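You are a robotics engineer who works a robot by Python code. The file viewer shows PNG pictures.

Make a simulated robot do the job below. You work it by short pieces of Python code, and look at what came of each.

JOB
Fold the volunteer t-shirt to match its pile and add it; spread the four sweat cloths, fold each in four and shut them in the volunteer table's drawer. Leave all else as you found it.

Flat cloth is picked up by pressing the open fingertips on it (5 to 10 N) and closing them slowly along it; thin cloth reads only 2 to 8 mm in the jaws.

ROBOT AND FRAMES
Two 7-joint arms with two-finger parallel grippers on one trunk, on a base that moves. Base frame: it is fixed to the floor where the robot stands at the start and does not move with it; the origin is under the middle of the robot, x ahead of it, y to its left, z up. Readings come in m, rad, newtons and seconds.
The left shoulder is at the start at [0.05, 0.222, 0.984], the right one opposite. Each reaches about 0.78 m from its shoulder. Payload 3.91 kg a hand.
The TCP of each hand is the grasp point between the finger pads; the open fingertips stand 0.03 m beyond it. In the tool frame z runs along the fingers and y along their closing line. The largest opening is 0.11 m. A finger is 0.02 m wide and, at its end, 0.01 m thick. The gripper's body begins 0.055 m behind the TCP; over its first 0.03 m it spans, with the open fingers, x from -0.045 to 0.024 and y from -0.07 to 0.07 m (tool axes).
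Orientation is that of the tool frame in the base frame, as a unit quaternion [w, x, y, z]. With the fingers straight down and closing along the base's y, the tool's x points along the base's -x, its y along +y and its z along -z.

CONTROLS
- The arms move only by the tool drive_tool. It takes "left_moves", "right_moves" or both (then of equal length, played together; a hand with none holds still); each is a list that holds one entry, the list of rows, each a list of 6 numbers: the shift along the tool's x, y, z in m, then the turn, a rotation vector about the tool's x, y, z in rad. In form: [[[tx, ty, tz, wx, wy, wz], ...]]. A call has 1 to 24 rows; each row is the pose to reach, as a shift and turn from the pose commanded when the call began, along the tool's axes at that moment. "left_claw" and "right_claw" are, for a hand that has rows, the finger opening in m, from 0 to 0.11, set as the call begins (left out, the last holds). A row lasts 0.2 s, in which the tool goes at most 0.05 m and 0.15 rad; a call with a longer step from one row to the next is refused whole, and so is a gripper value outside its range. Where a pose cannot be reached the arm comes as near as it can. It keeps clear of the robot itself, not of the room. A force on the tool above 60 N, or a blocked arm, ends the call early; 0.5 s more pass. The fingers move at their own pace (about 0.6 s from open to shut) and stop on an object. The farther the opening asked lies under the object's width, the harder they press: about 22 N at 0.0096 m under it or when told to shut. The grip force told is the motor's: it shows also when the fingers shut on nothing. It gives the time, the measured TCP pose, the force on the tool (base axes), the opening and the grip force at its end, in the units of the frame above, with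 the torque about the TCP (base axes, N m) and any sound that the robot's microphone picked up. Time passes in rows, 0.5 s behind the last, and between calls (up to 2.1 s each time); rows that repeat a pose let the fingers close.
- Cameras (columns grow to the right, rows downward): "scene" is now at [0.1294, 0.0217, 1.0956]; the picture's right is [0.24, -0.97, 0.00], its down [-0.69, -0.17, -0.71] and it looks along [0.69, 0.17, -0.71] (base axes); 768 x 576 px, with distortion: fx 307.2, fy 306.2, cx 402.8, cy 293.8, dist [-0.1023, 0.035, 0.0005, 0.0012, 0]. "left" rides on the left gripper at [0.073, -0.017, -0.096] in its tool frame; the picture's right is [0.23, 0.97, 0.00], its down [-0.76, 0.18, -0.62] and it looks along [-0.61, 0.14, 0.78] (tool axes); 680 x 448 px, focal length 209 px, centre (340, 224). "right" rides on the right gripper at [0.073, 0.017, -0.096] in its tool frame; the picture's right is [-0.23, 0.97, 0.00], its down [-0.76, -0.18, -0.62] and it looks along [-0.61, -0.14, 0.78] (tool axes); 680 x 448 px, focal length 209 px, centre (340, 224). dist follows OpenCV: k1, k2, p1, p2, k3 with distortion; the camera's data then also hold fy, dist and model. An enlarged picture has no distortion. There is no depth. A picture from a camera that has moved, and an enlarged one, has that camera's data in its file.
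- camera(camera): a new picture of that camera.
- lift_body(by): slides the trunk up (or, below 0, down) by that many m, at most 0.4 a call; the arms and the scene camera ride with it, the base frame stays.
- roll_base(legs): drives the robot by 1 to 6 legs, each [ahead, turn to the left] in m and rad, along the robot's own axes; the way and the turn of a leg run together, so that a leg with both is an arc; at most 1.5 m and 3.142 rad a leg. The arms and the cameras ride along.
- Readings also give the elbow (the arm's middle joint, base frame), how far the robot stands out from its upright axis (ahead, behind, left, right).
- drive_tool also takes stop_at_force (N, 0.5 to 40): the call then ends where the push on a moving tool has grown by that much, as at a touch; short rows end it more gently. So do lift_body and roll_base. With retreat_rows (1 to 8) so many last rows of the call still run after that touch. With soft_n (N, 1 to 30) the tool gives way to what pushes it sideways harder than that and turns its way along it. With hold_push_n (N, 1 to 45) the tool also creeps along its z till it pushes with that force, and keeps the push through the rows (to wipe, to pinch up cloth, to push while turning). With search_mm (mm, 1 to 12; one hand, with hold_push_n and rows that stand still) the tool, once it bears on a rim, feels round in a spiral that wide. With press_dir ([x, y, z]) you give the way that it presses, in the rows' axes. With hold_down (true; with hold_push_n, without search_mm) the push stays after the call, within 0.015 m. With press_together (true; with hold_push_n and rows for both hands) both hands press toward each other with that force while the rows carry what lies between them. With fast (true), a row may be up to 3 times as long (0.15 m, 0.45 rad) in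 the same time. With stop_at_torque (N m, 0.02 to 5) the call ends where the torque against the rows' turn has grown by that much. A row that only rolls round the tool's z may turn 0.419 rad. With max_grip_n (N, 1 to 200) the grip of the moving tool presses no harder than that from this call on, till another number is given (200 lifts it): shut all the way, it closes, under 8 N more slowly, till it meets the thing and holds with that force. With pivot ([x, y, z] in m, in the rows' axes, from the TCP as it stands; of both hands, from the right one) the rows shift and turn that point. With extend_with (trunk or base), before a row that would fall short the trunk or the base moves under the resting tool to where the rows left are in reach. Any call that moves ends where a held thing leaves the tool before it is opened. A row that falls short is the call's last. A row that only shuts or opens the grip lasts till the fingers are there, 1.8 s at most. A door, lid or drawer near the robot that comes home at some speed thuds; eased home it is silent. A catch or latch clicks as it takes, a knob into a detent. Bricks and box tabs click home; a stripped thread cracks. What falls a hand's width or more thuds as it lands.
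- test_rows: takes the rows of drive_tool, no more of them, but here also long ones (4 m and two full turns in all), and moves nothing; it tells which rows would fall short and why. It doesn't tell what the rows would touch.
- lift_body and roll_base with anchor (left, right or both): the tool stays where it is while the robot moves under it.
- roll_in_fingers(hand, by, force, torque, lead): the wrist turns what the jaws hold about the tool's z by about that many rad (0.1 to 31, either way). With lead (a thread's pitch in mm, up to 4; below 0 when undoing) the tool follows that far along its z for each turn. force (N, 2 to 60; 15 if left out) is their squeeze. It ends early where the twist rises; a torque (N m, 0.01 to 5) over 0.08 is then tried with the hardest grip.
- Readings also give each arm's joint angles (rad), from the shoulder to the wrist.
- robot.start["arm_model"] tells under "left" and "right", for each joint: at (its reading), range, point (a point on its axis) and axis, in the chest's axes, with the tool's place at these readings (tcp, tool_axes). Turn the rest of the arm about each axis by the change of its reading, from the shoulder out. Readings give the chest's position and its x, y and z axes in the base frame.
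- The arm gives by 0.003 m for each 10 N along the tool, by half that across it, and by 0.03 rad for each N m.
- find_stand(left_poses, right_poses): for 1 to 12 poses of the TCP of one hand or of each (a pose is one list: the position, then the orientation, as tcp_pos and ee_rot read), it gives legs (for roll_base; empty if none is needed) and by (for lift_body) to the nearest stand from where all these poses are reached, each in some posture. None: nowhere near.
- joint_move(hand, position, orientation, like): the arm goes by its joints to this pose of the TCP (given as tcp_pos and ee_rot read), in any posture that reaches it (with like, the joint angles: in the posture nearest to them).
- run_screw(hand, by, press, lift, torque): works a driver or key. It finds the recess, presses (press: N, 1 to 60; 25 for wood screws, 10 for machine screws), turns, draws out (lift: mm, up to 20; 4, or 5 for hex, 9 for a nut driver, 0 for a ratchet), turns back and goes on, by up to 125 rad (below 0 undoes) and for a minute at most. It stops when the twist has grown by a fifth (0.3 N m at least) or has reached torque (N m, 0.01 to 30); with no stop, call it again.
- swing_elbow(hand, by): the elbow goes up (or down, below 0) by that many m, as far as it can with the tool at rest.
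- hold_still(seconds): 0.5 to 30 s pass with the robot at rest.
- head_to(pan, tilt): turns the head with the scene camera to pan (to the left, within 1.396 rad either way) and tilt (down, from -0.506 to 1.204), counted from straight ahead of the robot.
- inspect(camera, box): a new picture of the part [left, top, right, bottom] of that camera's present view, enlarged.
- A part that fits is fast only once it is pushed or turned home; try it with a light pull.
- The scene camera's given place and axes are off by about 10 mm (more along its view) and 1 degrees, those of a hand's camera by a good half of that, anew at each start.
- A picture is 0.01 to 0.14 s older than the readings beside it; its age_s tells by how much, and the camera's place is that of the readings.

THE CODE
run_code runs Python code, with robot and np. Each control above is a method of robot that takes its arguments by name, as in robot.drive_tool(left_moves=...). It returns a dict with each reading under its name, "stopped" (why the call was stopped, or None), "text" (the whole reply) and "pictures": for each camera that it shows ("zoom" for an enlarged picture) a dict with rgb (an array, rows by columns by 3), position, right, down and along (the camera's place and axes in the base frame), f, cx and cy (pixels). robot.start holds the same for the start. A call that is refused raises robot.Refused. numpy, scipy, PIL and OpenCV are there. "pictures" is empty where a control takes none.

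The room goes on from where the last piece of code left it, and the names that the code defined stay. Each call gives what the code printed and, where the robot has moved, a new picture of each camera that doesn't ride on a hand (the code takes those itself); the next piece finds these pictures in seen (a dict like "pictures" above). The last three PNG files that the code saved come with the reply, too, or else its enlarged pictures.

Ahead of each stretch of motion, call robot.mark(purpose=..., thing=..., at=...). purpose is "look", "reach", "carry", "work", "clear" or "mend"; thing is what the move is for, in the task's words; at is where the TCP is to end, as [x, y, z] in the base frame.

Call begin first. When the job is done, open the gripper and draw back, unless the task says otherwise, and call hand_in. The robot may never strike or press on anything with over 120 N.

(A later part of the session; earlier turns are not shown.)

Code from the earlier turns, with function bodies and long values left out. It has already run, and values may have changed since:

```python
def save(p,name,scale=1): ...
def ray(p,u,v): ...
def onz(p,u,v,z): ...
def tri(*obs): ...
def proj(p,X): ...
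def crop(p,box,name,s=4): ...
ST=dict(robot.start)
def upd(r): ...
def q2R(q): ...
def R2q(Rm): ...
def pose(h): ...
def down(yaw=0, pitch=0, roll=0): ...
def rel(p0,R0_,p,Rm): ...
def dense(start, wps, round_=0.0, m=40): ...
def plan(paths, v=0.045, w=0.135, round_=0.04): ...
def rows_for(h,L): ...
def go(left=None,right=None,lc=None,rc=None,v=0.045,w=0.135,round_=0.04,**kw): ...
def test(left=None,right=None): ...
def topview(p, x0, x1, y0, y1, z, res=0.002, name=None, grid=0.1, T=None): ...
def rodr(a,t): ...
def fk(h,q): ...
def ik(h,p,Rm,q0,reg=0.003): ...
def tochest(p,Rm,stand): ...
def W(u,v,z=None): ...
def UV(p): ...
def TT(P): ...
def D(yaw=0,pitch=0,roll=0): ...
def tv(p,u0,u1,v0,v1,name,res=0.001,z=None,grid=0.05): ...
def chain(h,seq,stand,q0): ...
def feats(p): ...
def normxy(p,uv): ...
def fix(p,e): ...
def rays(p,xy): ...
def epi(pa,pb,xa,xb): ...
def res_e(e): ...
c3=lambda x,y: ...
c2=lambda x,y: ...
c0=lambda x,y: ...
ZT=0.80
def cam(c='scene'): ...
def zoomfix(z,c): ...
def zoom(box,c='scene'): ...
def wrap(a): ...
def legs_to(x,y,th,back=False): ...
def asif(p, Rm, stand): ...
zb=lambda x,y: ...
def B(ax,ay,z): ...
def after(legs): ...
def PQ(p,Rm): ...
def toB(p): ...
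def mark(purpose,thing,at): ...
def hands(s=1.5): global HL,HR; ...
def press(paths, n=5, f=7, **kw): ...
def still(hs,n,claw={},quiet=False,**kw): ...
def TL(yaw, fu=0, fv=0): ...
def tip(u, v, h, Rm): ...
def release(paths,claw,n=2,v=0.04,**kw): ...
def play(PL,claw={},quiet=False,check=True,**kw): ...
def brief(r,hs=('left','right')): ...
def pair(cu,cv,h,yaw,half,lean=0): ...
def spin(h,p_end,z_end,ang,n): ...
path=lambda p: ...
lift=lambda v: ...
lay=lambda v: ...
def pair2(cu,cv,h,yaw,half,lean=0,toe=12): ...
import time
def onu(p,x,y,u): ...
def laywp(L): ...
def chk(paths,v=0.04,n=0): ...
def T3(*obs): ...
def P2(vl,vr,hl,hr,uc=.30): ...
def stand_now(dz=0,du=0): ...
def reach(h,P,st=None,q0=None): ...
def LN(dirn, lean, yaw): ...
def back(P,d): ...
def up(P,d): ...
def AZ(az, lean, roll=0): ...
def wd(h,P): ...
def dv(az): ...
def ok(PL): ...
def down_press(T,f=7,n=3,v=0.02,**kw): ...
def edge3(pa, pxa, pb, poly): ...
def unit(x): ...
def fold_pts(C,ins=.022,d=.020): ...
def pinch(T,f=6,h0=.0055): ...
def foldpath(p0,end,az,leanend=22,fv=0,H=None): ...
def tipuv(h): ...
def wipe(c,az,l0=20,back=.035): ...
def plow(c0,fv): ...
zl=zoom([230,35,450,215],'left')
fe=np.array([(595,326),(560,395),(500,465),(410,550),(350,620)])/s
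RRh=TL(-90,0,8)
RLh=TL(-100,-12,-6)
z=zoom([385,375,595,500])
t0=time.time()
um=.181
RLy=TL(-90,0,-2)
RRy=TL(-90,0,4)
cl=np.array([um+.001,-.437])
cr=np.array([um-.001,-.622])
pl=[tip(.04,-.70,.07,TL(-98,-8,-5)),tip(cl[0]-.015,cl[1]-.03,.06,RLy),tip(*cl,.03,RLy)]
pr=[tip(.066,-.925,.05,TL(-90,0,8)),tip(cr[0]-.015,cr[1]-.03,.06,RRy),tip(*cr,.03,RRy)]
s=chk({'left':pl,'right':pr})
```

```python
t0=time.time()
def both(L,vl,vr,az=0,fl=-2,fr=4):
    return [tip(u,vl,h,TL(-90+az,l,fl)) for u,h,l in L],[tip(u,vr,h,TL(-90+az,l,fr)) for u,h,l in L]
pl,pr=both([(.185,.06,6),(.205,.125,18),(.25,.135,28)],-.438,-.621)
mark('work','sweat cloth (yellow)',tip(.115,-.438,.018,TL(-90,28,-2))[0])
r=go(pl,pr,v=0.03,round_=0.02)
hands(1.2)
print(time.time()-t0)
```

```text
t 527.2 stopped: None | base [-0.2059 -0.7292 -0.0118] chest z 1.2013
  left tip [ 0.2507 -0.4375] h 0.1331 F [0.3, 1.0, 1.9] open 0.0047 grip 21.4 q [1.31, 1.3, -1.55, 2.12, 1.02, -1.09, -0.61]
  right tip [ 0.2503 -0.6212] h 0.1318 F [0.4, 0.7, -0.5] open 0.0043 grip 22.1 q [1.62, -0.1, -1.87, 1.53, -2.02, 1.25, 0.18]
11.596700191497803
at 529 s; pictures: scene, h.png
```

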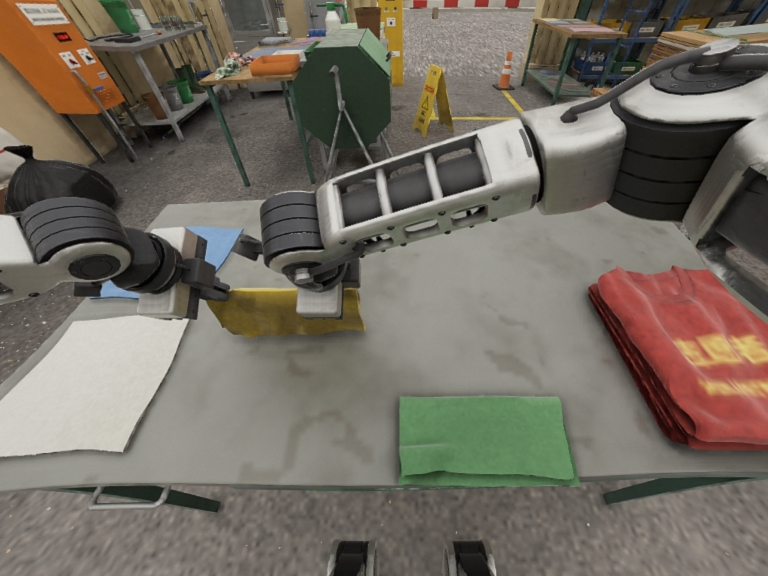

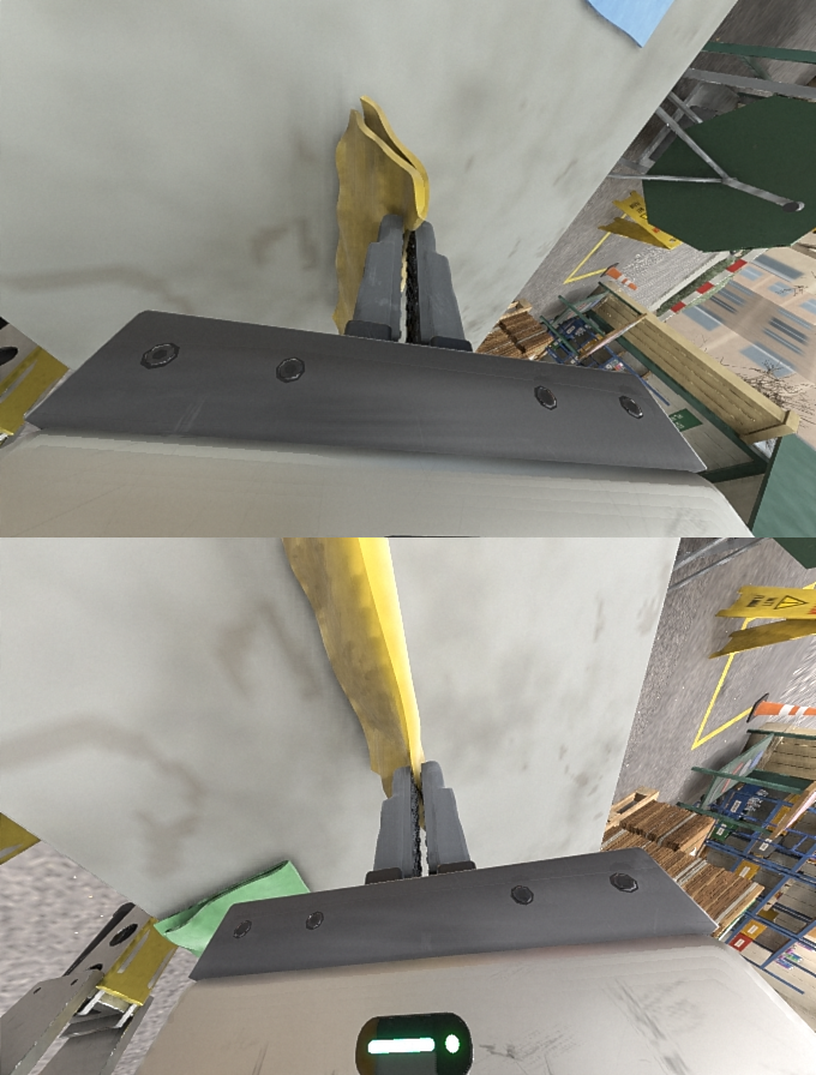

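```python
t0=time.time()
pl,pr=both([(.25,.108,28),(.205,.068,28),(.15,.03,28),(.115,.017,28)],-.438,-.621)
r=go(pl,pr,v=0.025,round_=0.02)
pl,pr=both([(.105,.034,22),(.10,.07,10)],-.438,-.621)
pl.append(tip(.06,-.38,.09,TL(-90,2,0)));pr.append(tip(.15,-.80,.14,TL(-90,4,4)))
mark('clear','sweat cloth (yellow)',pl[-1][0])
r=release({'left':pl,'right':pr},0.035,n=1,v=0.035)
hands(1.2)
p=cam('scene');tv(p,-0.05,0.45,-1.1,-0.25,'t.png')
z=zoom([40,440,260,560]);save(z,'z.png',1.5)
print(time.time()-t0)
```

```text
t 532.9 stopped: None | base [-0.2058 -0.7292 -0.0118] chest z 1.2013
  left tip [ 0.1148 -0.438 ] h 0.0158 F [0.3, 0.8, 3.5] open 0.0047 grip 21.9 q [0.87, 1.45, -1.74, 2.34, 0.27, -0.88, -0.13]
  right tip [ 0.1148 -0.6207] h 0.0165 F [2.3, 2.6, -0.9] open 0.0043 grip 21.9 q [1.37, -0.22, -2.09, 1.74, -2.34, 1.36, 0.65]
t 535.6 stopped: None | base [-0.2057 -0.7292 -0.0118] chest z 1.2008
  left tip [ 0.0604 -0.3805] h 0.0900 F [-1.5, -0.2, 0.5] open 0.0347 grip 0.0 q [1.12, 1.68, -1.54, 2.36, 1.27, -1.22, -0.82]
  right tip [ 0.1493 -0.8001] h 0.1401 F [0.3, 2.7, 1.4] open 0.0355 grip 0.0 q [1.63, 0.56, -1.78, 2.1, -1.69, 1.31, -0.02]
21.606127977371216
at 536 s; pictures: scene, h.png, t.png, z.png
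```

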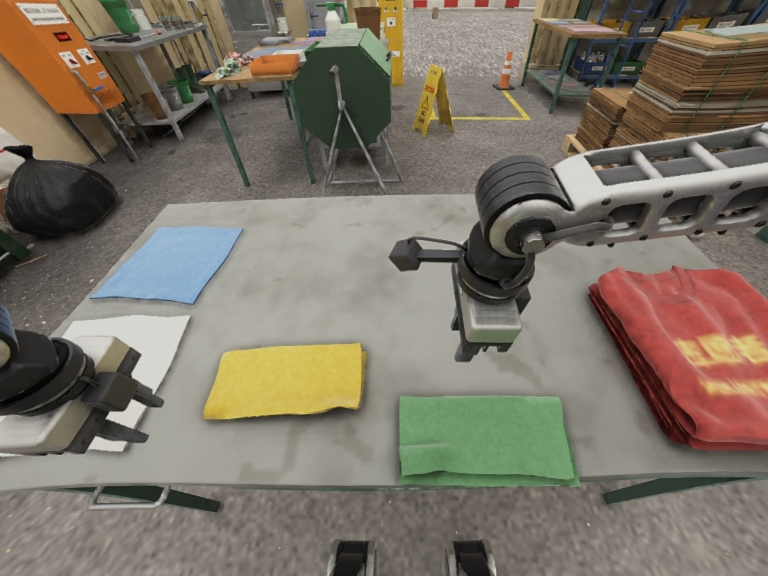

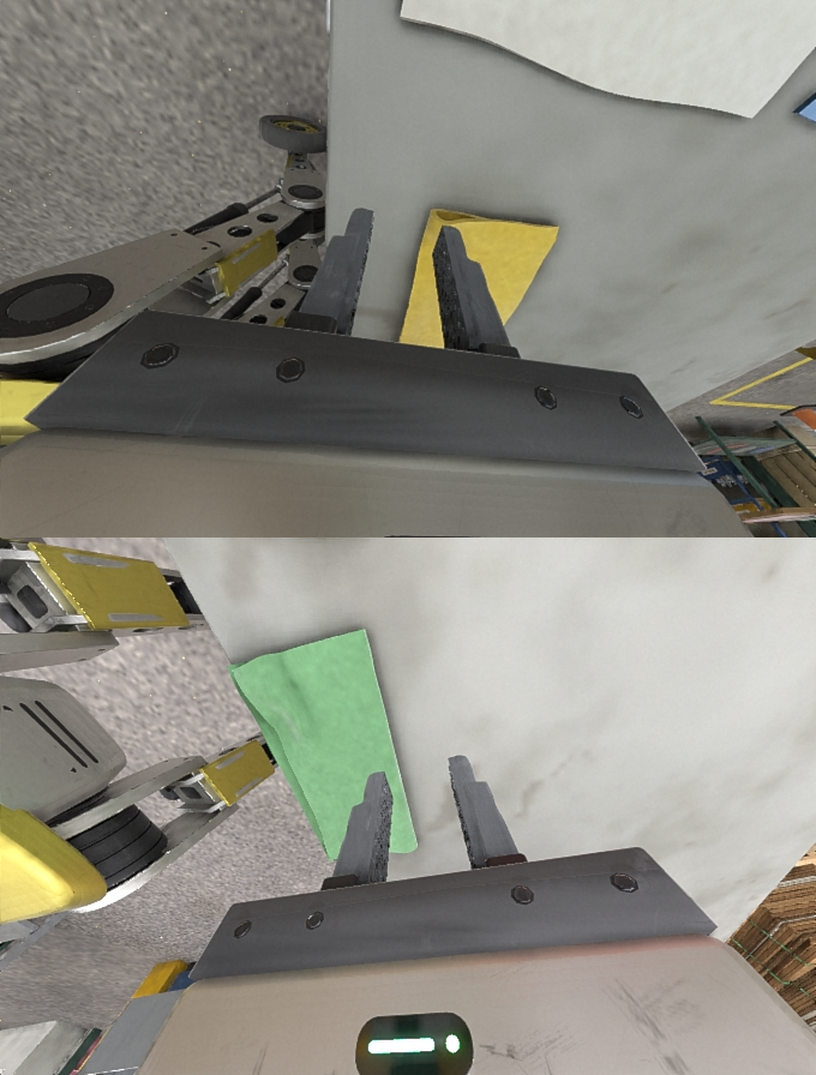

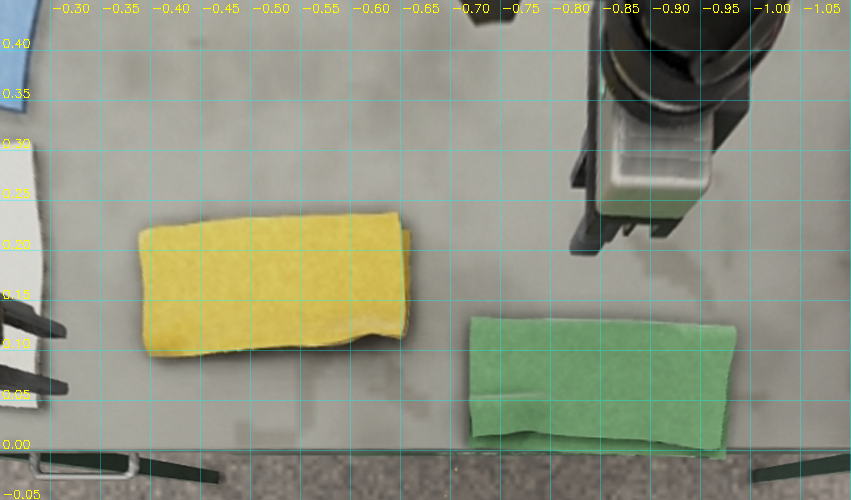

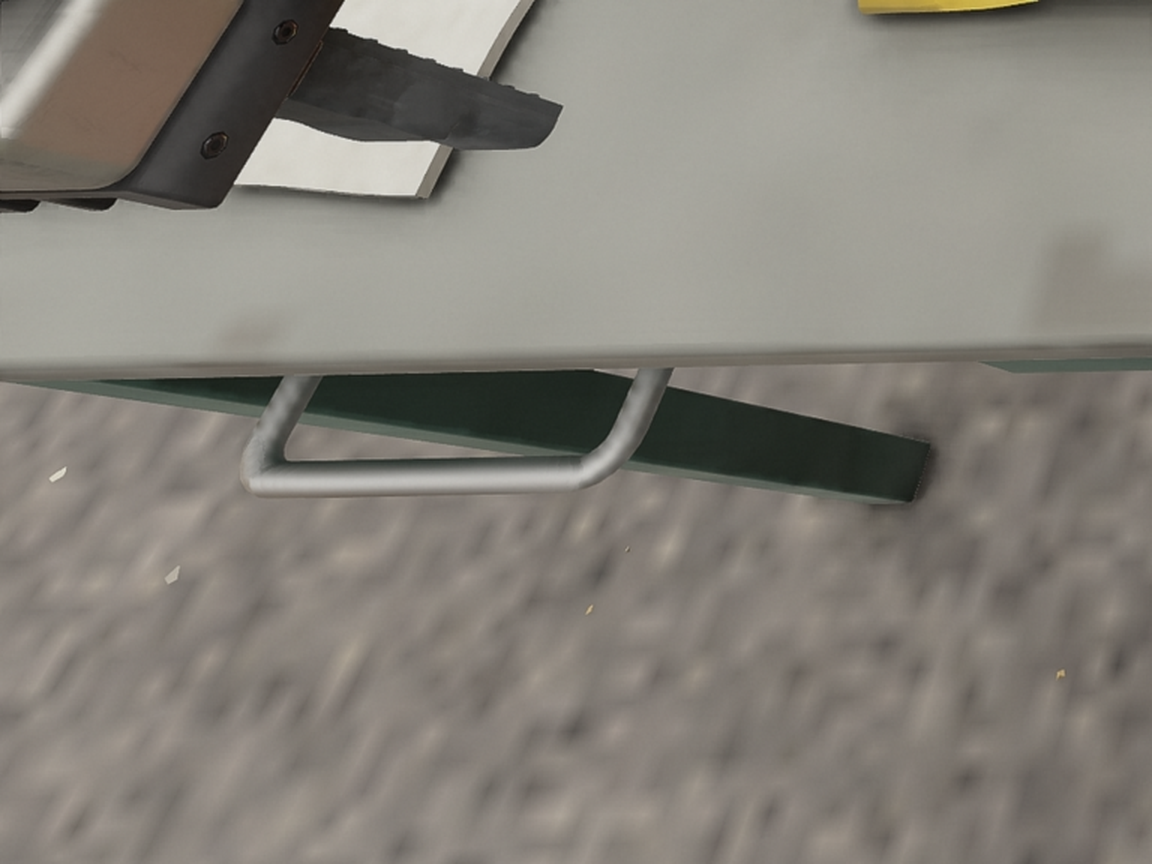

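```python
zh=z
for zz in(.70,.72,.74):
    print(zz,UV(onz(z,255/1.5,478/1.5,zz)).round(3),UV(onz(z,600/1.5,470/1.5,zz)).round(3))
def tz(u,v,zz,Rm): return tip(u,v,zz-ZT,Rm)
RH=TL(-90,52,0)
pl=[tip(-.01,-.29,.07,TL(-90,12,0)),tz(-.05,-.25,.80,TL(-90,35,0)),tz(-.055,-.25,.755,RH)]
print(chk({'left':pl}))
print(test(pl+[tz(-.003,-.25,.71,RH),tz(-.15,-.25,.71,RH),tz(-.25,-.25,.71,RH),tz(-.32,-.25,.71,RH)]))
PL=plan({'left':pl});print([round(float(wd('left',P)),3) for P in PL['left']])
```

```text
0.7 [-0.018 -0.198] [-0.018 -0.31 ]
0.72 [-0.02  -0.216] [-0.019 -0.324]
0.74 [-0.021 -0.234] [-0.021 -0.338]
ok 9
every row is in reach
[0.251, 0.255, 0.268, 0.286, 0.313, 0.344, 0.376, 0.41]
at 536 s; pictures: scene
```

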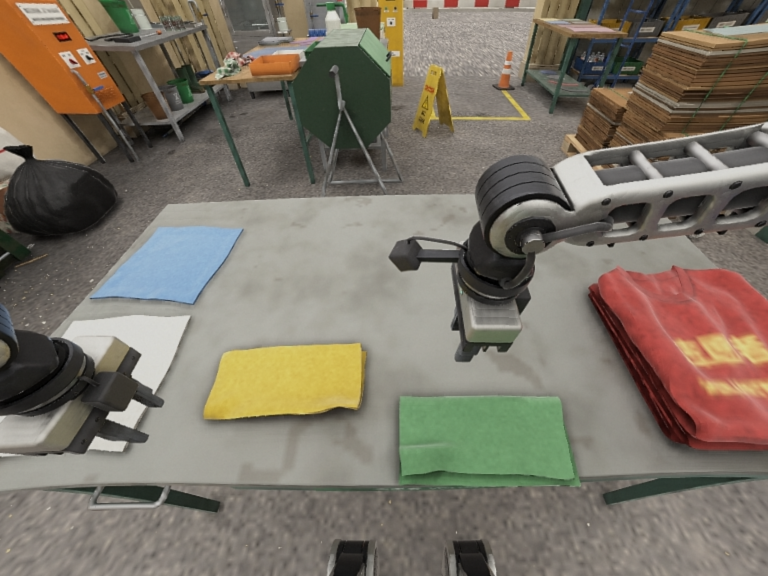

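```python
t0=time.time()
pl=[tip(-.015,-.30,.07,TL(-90,12,0)),tz(-.06,-.26,.80,TL(-90,35,0)),tz(-.062,-.26,.76,RH)]
mark('reach','drawer',tz(-.003,-.26,.71,RH)[0])
r=go(left=pl,lc=0.04,v=0.04)
HL=cam('left');save(HL,'l.png',2)
print(time.time()-t0)
```

```text
t 539.0 stopped: None | base [-0.2059 -0.7292 -0.0118] chest z 1.2006
  left tip [-0.0637 -0.2602] h -0.0391 F [1.3, 0.6, 3.8] open 0.0398 grip 0.0 q [0.7, 1.51, -2.58, 1.78, 1.72, 1.24, -1.82]
4.2185540199279785
at 539 s; pictures: scene, l.png
```

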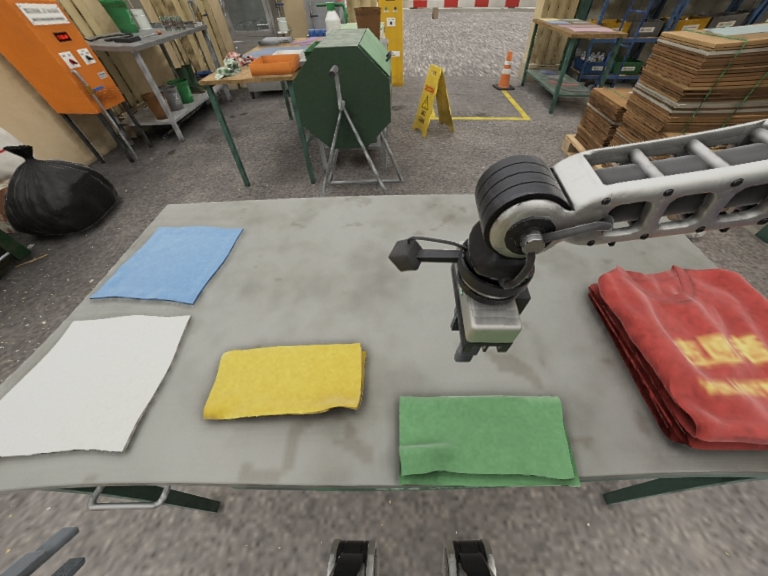

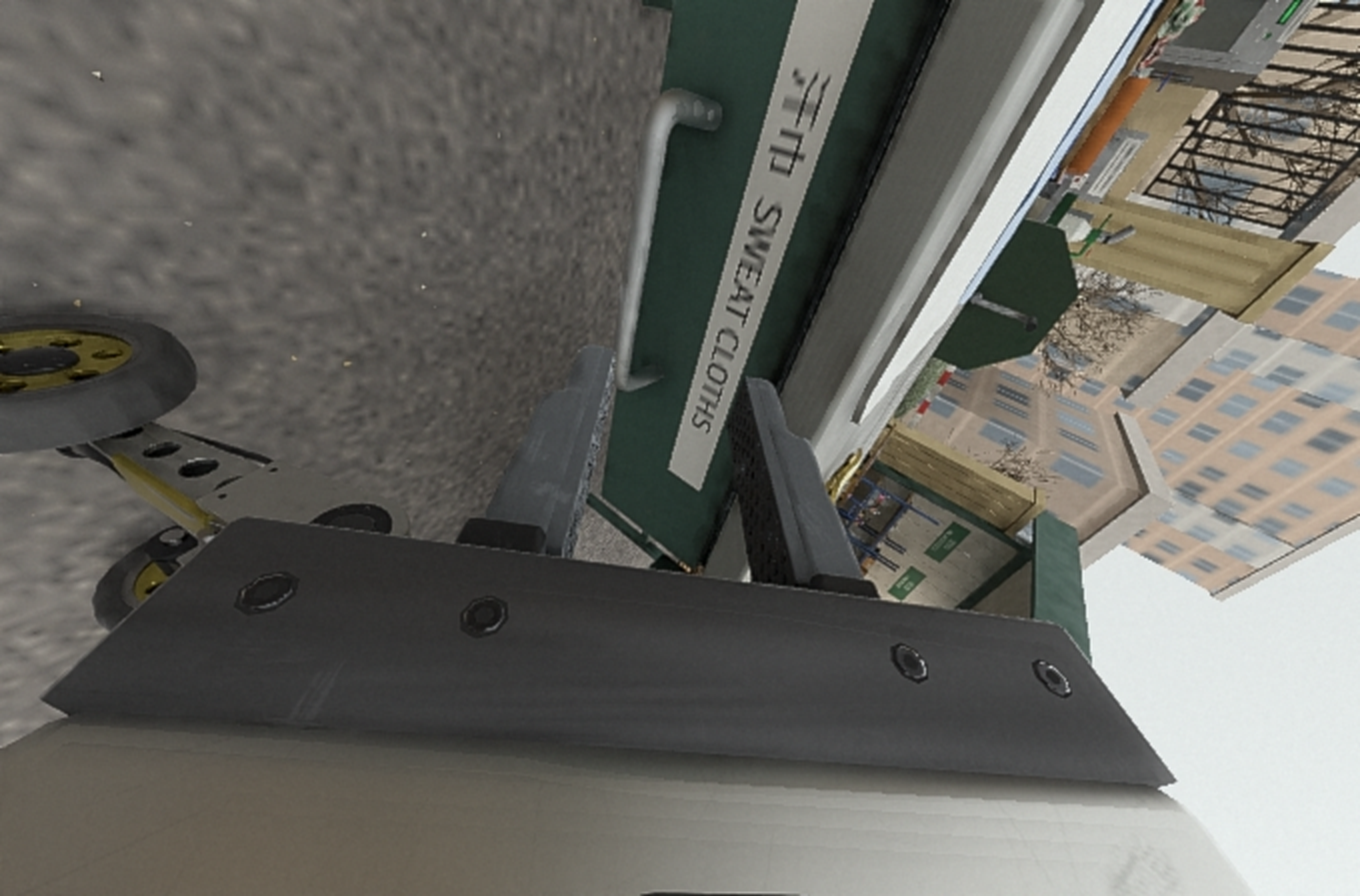

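```python
zh=zoom([40,440,260,560])
A,e=T3((zh,255/1.5,474/1.5),(HL,668/2,103/2));B,e2=T3((zh,603/1.5,466/1.5),(HL,624/2,381/2));print(A,e,B,e2)
for u in(.015,.02,.025):
    print(u,'post',onu(HL,708/2,115/2,u).round(3),onu(HL,657/2,378/2,u).round(3),'front right bottom',onu(HL,588/2,493/2,u).round(3),'top',onu(HL,697/2,570/2,u).round(3),'left bottom',onu(HL,670/2,8/2,u).round(3))
print('wheel',UV(onz(HL,50/2,360/2,.09)).round(3))
print(ST['stands out'],ST['left_elbow'])
```

```text
[-0.015  -0.1868 -0.1088] [0.0022 0.0022] [-0.0159 -0.3073 -0.1047] [0.0002 0.0002]
0.015 post [ 0.015 -0.185 -0.108] [ 0.015 -0.314 -0.105] front right bottom [ 0.015 -0.452 -0.149] top [ 0.015 -0.439 -0.033] left bottom [ 0.015 -0.155 -0.139]
0.02 post [ 0.02  -0.185 -0.112] [ 0.02  -0.318 -0.108] front right bottom [ 0.02  -0.459 -0.153] top [ 0.02  -0.446 -0.035] left bottom [ 0.02  -0.154 -0.143]
0.025 post [ 0.025 -0.185 -0.116] [ 0.025 -0.321 -0.112] front right bottom [ 0.025 -0.466 -0.158] top [ 0.025 -0.452 -0.036] left bottom [ 0.025 -0.153 -0.147]
wheel [-0.232 -0.54 ]
[0.41, 0.29, 0.57, 0.42] [0.329, 0.112, 1.168]
at 539 s; pictures: 799_zoom.png
```

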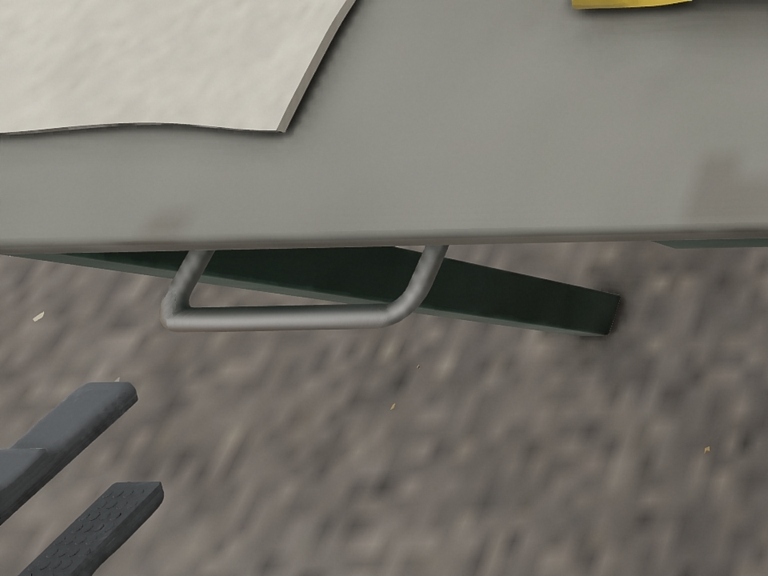

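```python
t0=time.time()
ub,zb,vb=-.0155,.693,-.248
RH=TL(-90,54,0);sn,cs=np.sin(np.radians(54)),np.cos(np.radians(54))
def atbar(d,du=0): return tz(ub+du+d*sn,vb,zb-d*cs,RH)
mark('reach','drawer',atbar(.012)[0])
r=go(left=[atbar(-.035),atbar(.012)],lc=0.027,v=0.018,round_=0.015)
zl=zoom([230,100,450,260],'left');save(zl,'zl.png',1.3)
z=zoom([40,460,220,560]);save(z,'z.png',1.2)
print(time.time()-t0)
```

```text
t 540.5 stopped: None | base [-0.2057 -0.7292 -0.0118] chest z 1.2009
  left tip [-0.0054 -0.2478] h -0.1141 F [0.8, -0.4, 4.6] open 0.0265 grip 0.0 q [0.35, 1.26, -2.14, 1.44, 1.8, 1.16, -1.7]
3.1561455726623535
at 541 s; pictures: scene, zl.png, z.png
```

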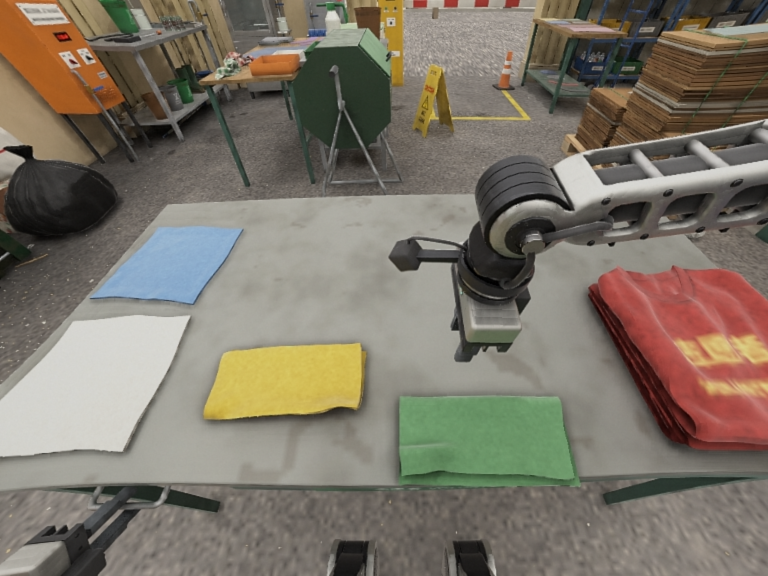

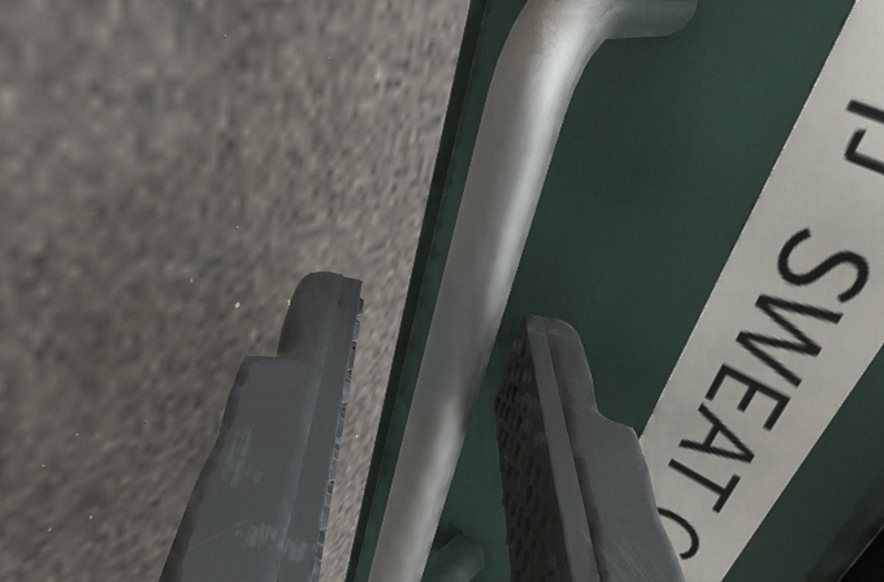

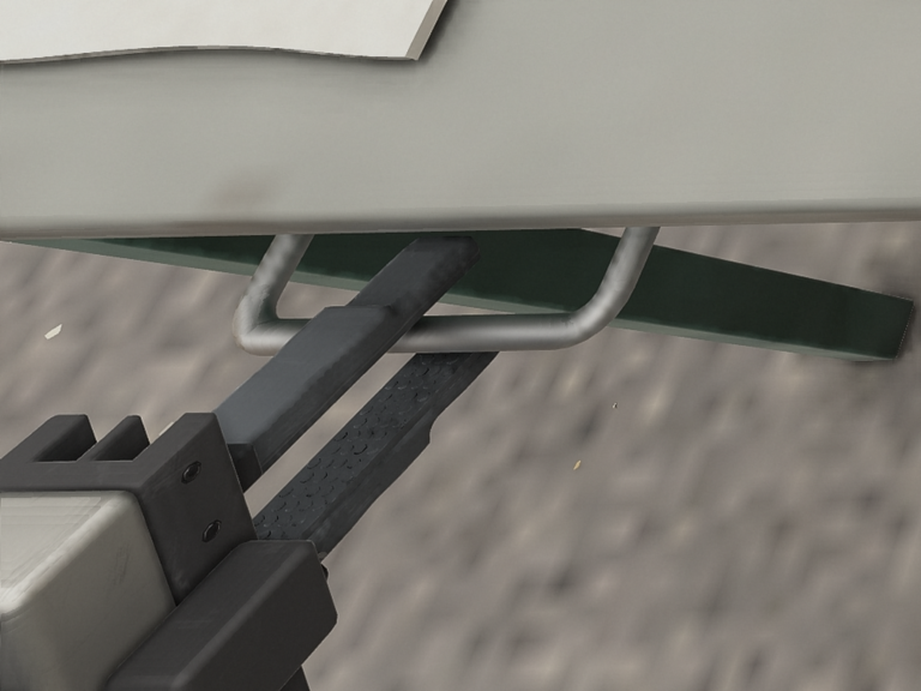

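```python
t0=time.time()
r=still(['left'],2,{'left':0.0})
mark('work','drawer',atbar(.012,-.235)[0])
PL={'left':[atbar(.012,-d) for d in(.005,.015,.03,.05,.07,.09,.11)]}
r=play(PL,soft_n=8)
HL=cam('left');save(HL,'l.png',1.6)
print(time.time()-t0)
```

```text
t 541.3 stopped: None | base [-0.2057 -0.7292 -0.0138] chest z 1.201
  left tip [-0.0036 -0.2482] h -0.1121 F [1.6, -0.3, 8.1] open 0.0097 grip 22.1 q [0.35, 1.27, -2.14, 1.44, 1.8, 1.16, -1.7]
t 543.1 stopped: None | base [-0.2058 -0.7291 -0.0118] chest z 1.201
  left tip [-0.1122 -0.2484] h -0.1120 F [10.5, 1.8, 8.8] open 0.0097 grip 21.8 q [0.07, 1.18, -2.16, 1.34, 1.81, 1.45, -1.66]
3.3092918395996094
at 543 s; pictures: scene, l.png
```

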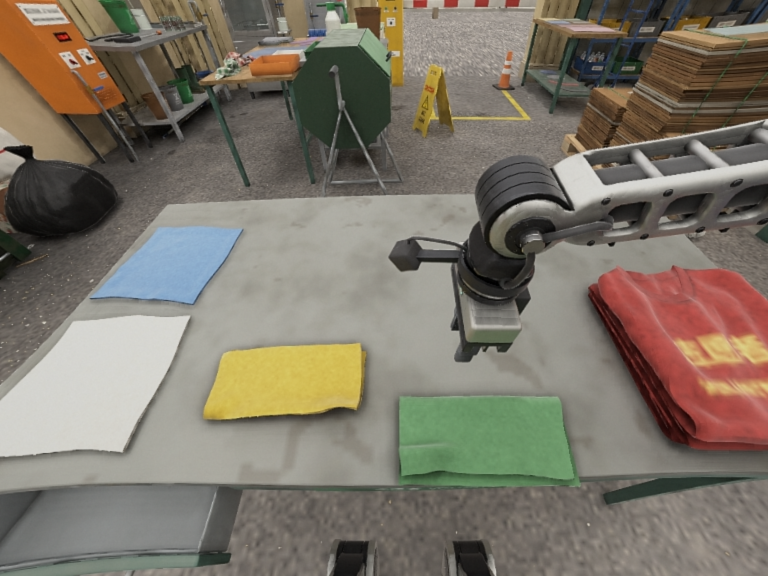

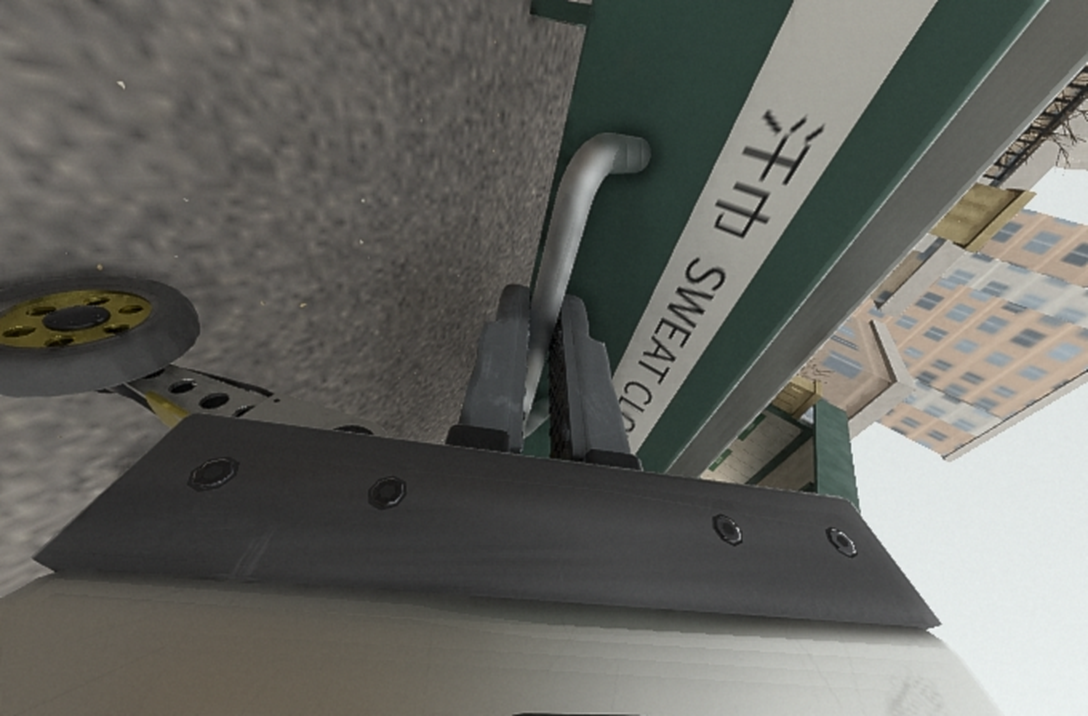

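```python
mark('look','drawer',pose('left')[0])
r=upd(robot.head_to(pan=0.6,tilt=1.15))
p=cam('scene');save(p,'s.png',1.5)
tv(p,-0.4,0.2,-0.8,0.05,'t.png',z=0.767)
```

```text
at 545 s; pictures: scene, s.png, t.png
```

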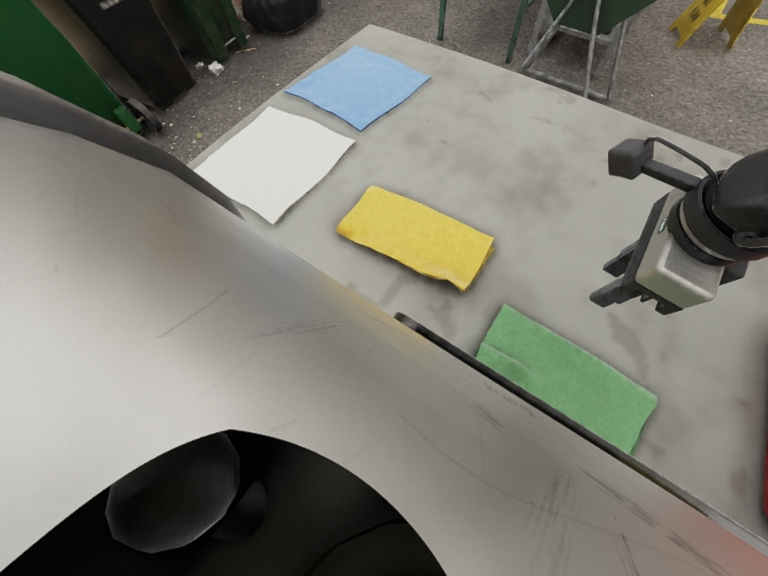

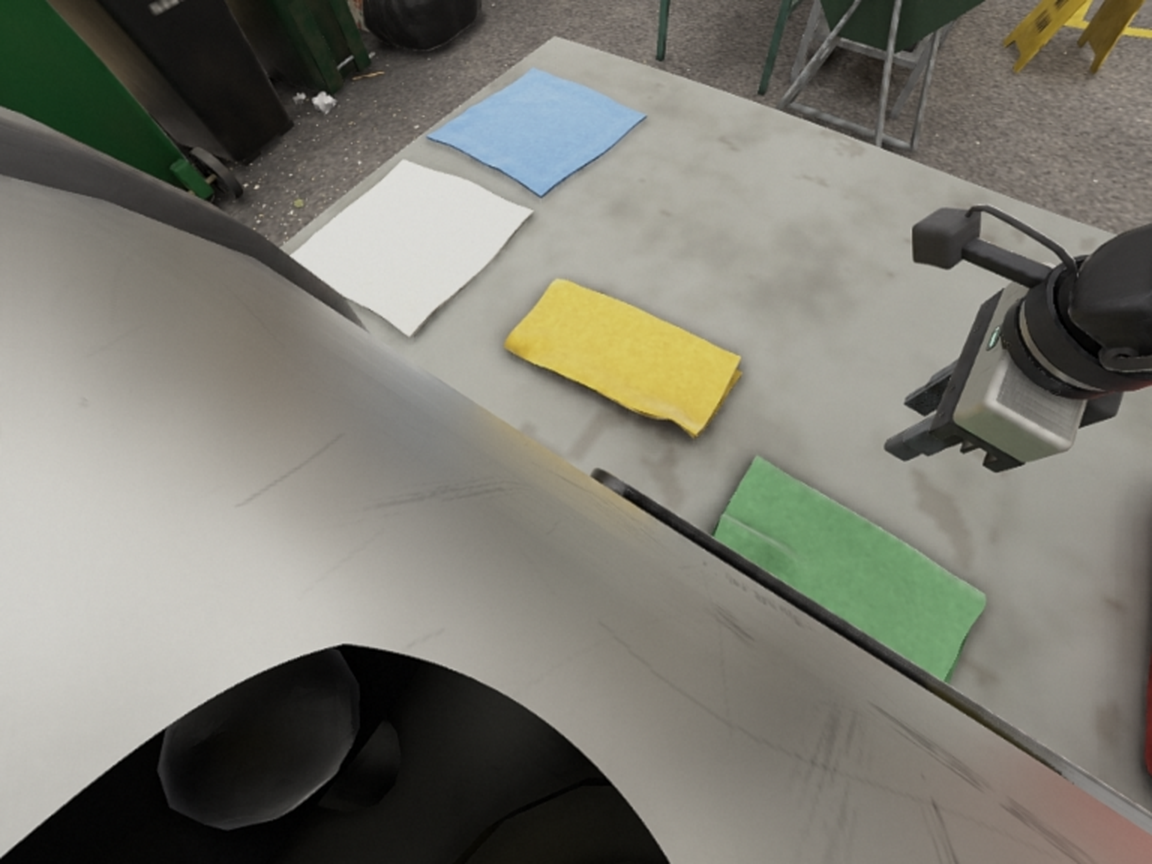

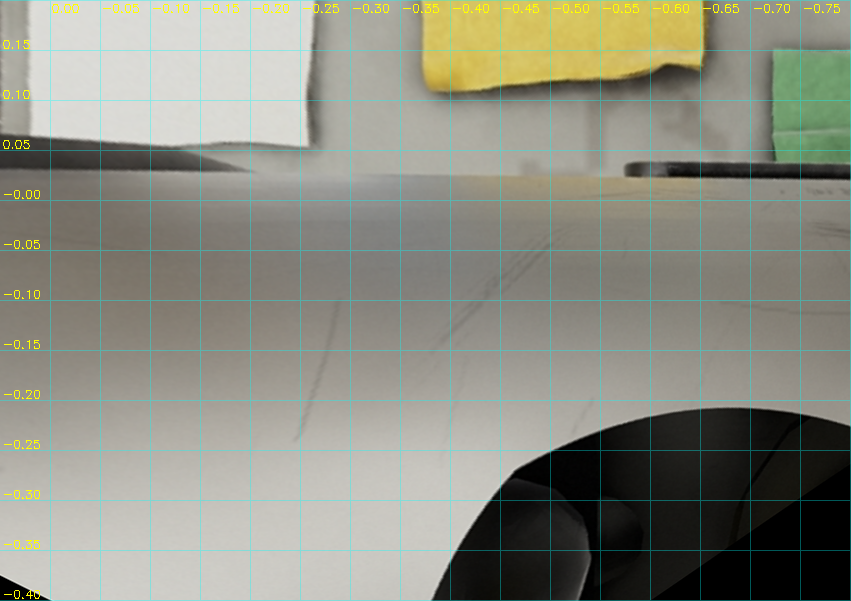

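```python
t0=time.time()
r=upd(robot.head_to(pan=0.0,tilt=0.85))
mark('work','drawer',atbar(.012,-.23)[0])
def atbar2(d,du): 
    P=atbar(d,du);return (P[0]+np.array([0,0,.0015]),P[1])
PL={'left':[atbar2(.012,-d) for d in(.125,.145,.165,.185,.205,.22,.23)]}
r=play(PL,soft_n=8)
HL=cam('left');save(HL,'l.png',1.6)
print(time.time()-t0)
```

```text
t 547.7 stopped: None | base [-0.2057 -0.7292 -0.0118] chest z 1.2009
  left tip [-0.2362 -0.2488] h -0.1120 F [10.6, 0.2, 4.9] open 0.0097 grip 21.8 q [-0.31, 0.96, -2.12, 1.02, 1.88, 1.71, -1.54]
3.552509307861328
at 548 s; pictures: scene, l.png
```

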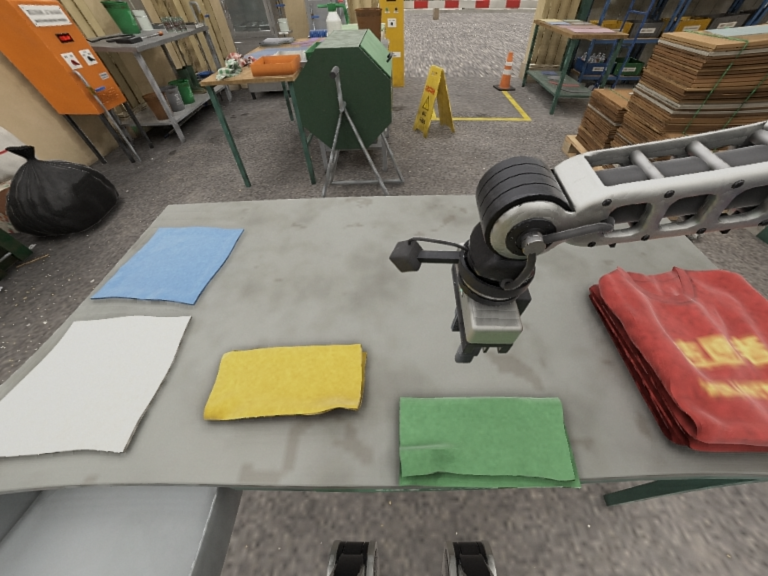

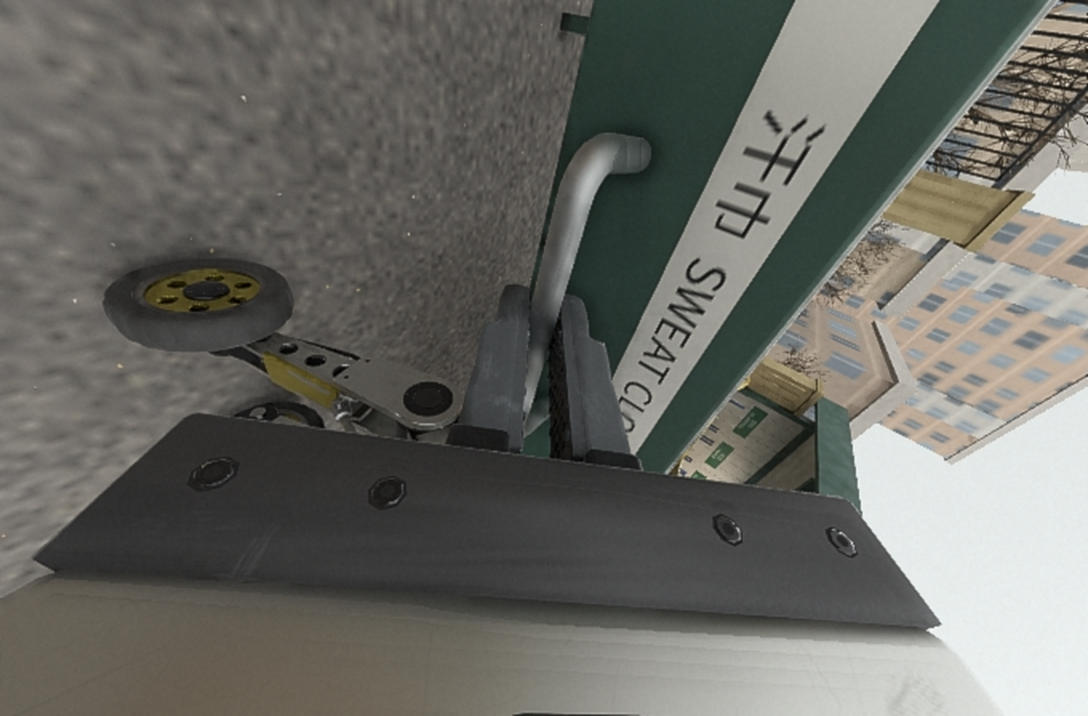

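```python
t0=time.time()
OPEN=.231
pl=[atbar2(-.035,-OPEN),tz(-.275,-.25,.80,TL(-85,38,0)),tz(-.20,-.26,.86,TL(-70,16,0)),tz(-.10,-.28,.88,TL(-45,0,0))]
s=chk({'left':pl},n=1);print(s)
if s.startswith('ok'):
    mark('clear','drawer',pl[-1][0])
    r=release({'left':pl},0.03,n=1,v=0.04)
    HL=cam('left');save(HL,'l.png',2)
    z=zoom([0,440,280,576]);save(z,'z.png',1.5)
print(time.time()-t0)
```

```text
ok 12
t 551.2 stopped: None | base [-0.2058 -0.7292 -0.0118] chest z 1.2005
  left tip [-0.103  -0.2801] h 0.0784 F [-2.1, 1.1, 1.6] open 0.0296 grip 0.1 q [-0.41, 2.39, -1.18, 2.38, 2.18, 0.14, -1.11]
4.584770202636719
at 551 s; pictures: scene, l.png, z.png
```

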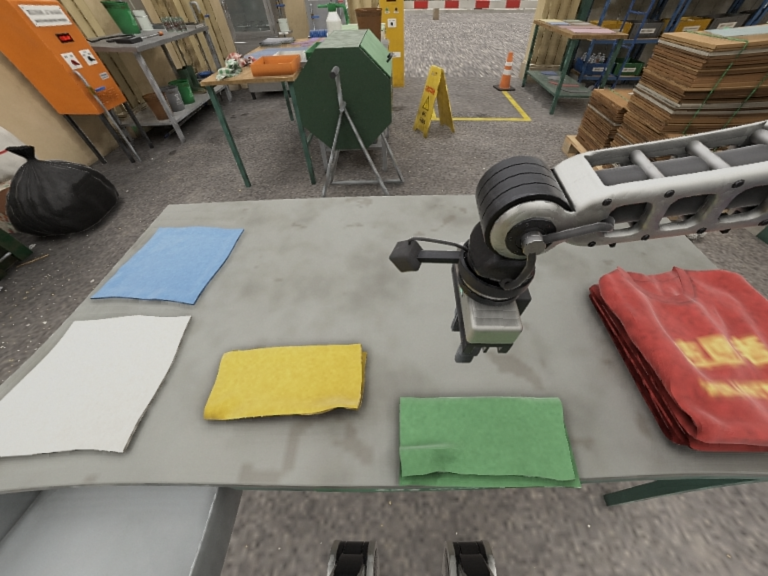

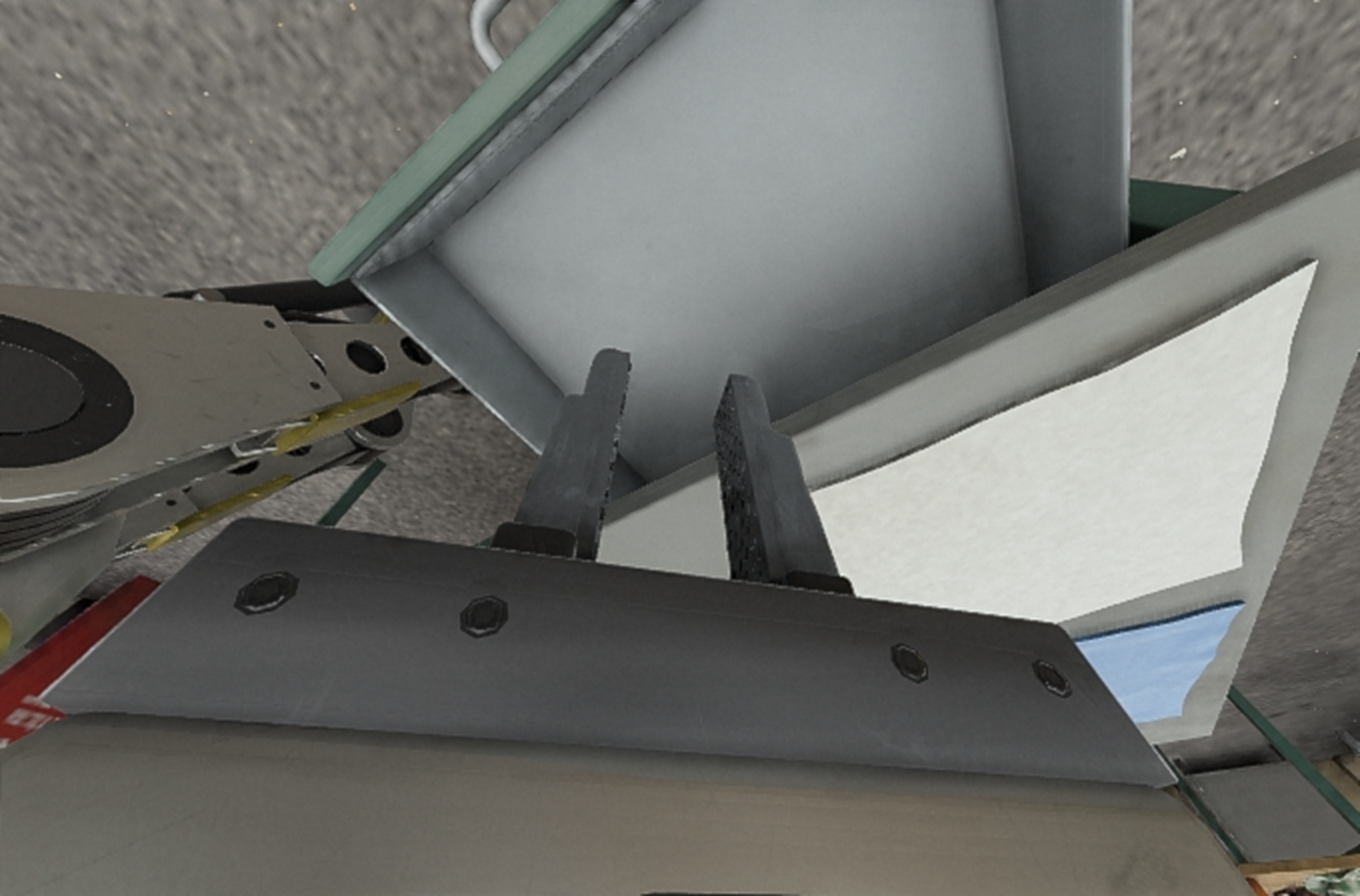

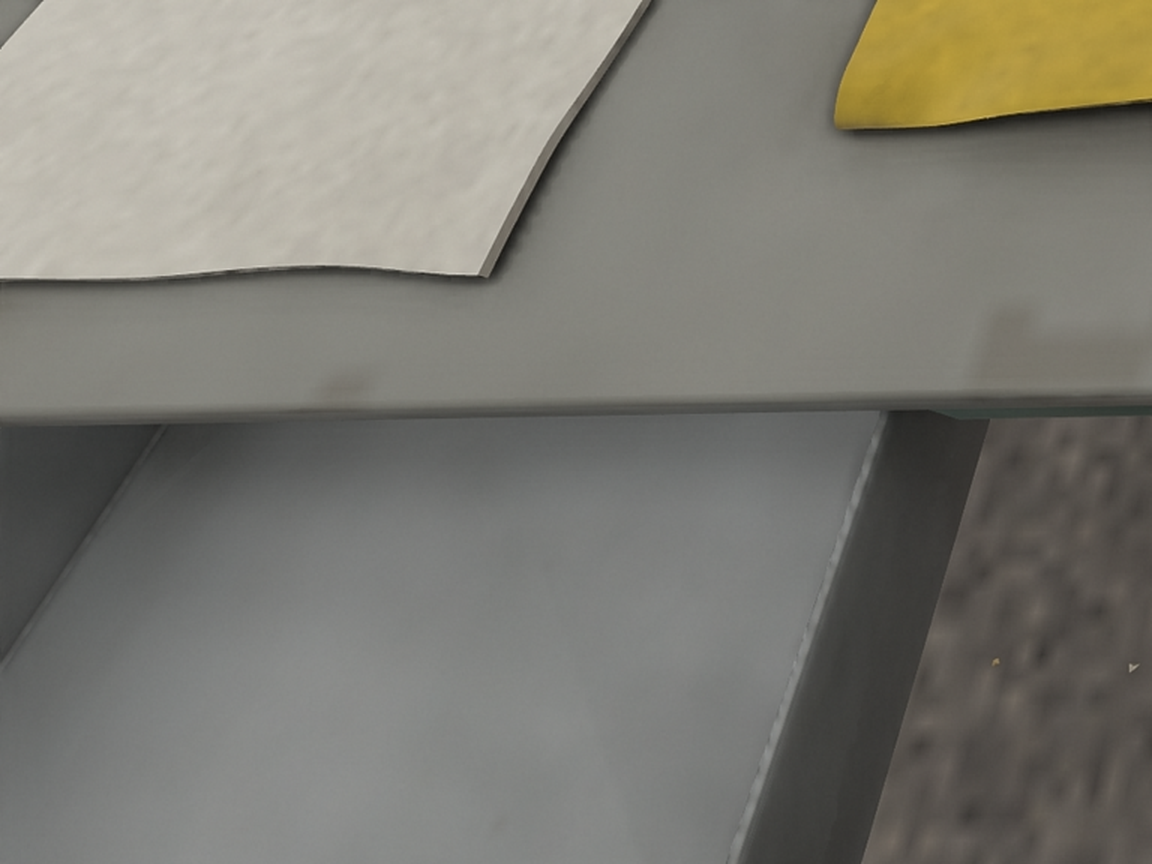

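```python
def lineu(*obs):
    A=[];b=[]
    for p_,x,y in obs:
        o,d=ray(p_,x,y);ov=UV(o)[1];dv_=UV(o+d)[1]-ov
        n=np.array([d[2],-dv_]);n/=np.linalg.norm(n);A.append(n);b.append(n@np.array([ov,o[2]]))
    x,res,_,_=np.linalg.lstsq(np.array(A),np.array(b),rcond=None);return x.round(4)
print('left floor',lineu((z,160/1.5,430/1.5),(z,5/1.5,665/1.5),(HL,1027/2,285/2),(HL,995/2,10/2)))
print('right top',lineu((z,882/1.5,415/1.5),(z,737/1.5,855/1.5),(HL,360/2,287/2),(HL,535/2,450/2)))
for zz in(.655,.665,.675): print(zz,'floor front right',UV(onz(HL,432/2,245/2,zz)).round(3),'left',UV(onz(HL,1010/2,150/2,zz)).round(3))
for zz in(.745,.755): print(zz,'left top',UV(onz(HL,1127/2,100/2,zz)).round(3),'front right top',UV(onz(HL,358/2,278/2,zz)).round(3))
p=cam('scene')
Y={k:UV(onz(p,*x,ZT+.009)) for k,x in dict(NL=(204,418),NR=(360,409),FR=(362,345),FL=(222,351)).items()};print(Y)
Gs={k:UV(onz(p,*x,ZT+.007)) for k,x in dict(NL=(399,485),NR=(579,485),FR=(561,398),FL=(399,398)).items()};print(Gs)
```

```text
left floor [-0.0575  0.6591]
right top [-0.4361  0.7575]
0.655 floor front right [-0.205 -0.441] left [-0.033 -0.056]
0.665 floor front right [-0.204 -0.435] left [-0.037 -0.061]
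0.675 floor front right [-0.203 -0.429] left [-0.041 -0.067]
0.745 left top [-0.059 -0.054] front right top [-0.206 -0.442]
0.755 left top [-0.063 -0.061] front right top [-0.205 -0.435]
{'NL': array([ 0.0924, -0.4051]), 'NR': array([ 0.1097, -0.6574]), 'FR': array([ 0.2285, -0.6524]), 'FL': array([ 0.2168, -0.3904])}
{'NL': array([ 0.0015, -0.7186]), 'NR': array([-0.0069, -0.9694]), 'FR': array([ 0.1199, -0.985 ]), 'FL': array([ 0.1282, -0.7193])}
at 551 s; pictures: none, as the robot has not moved
```

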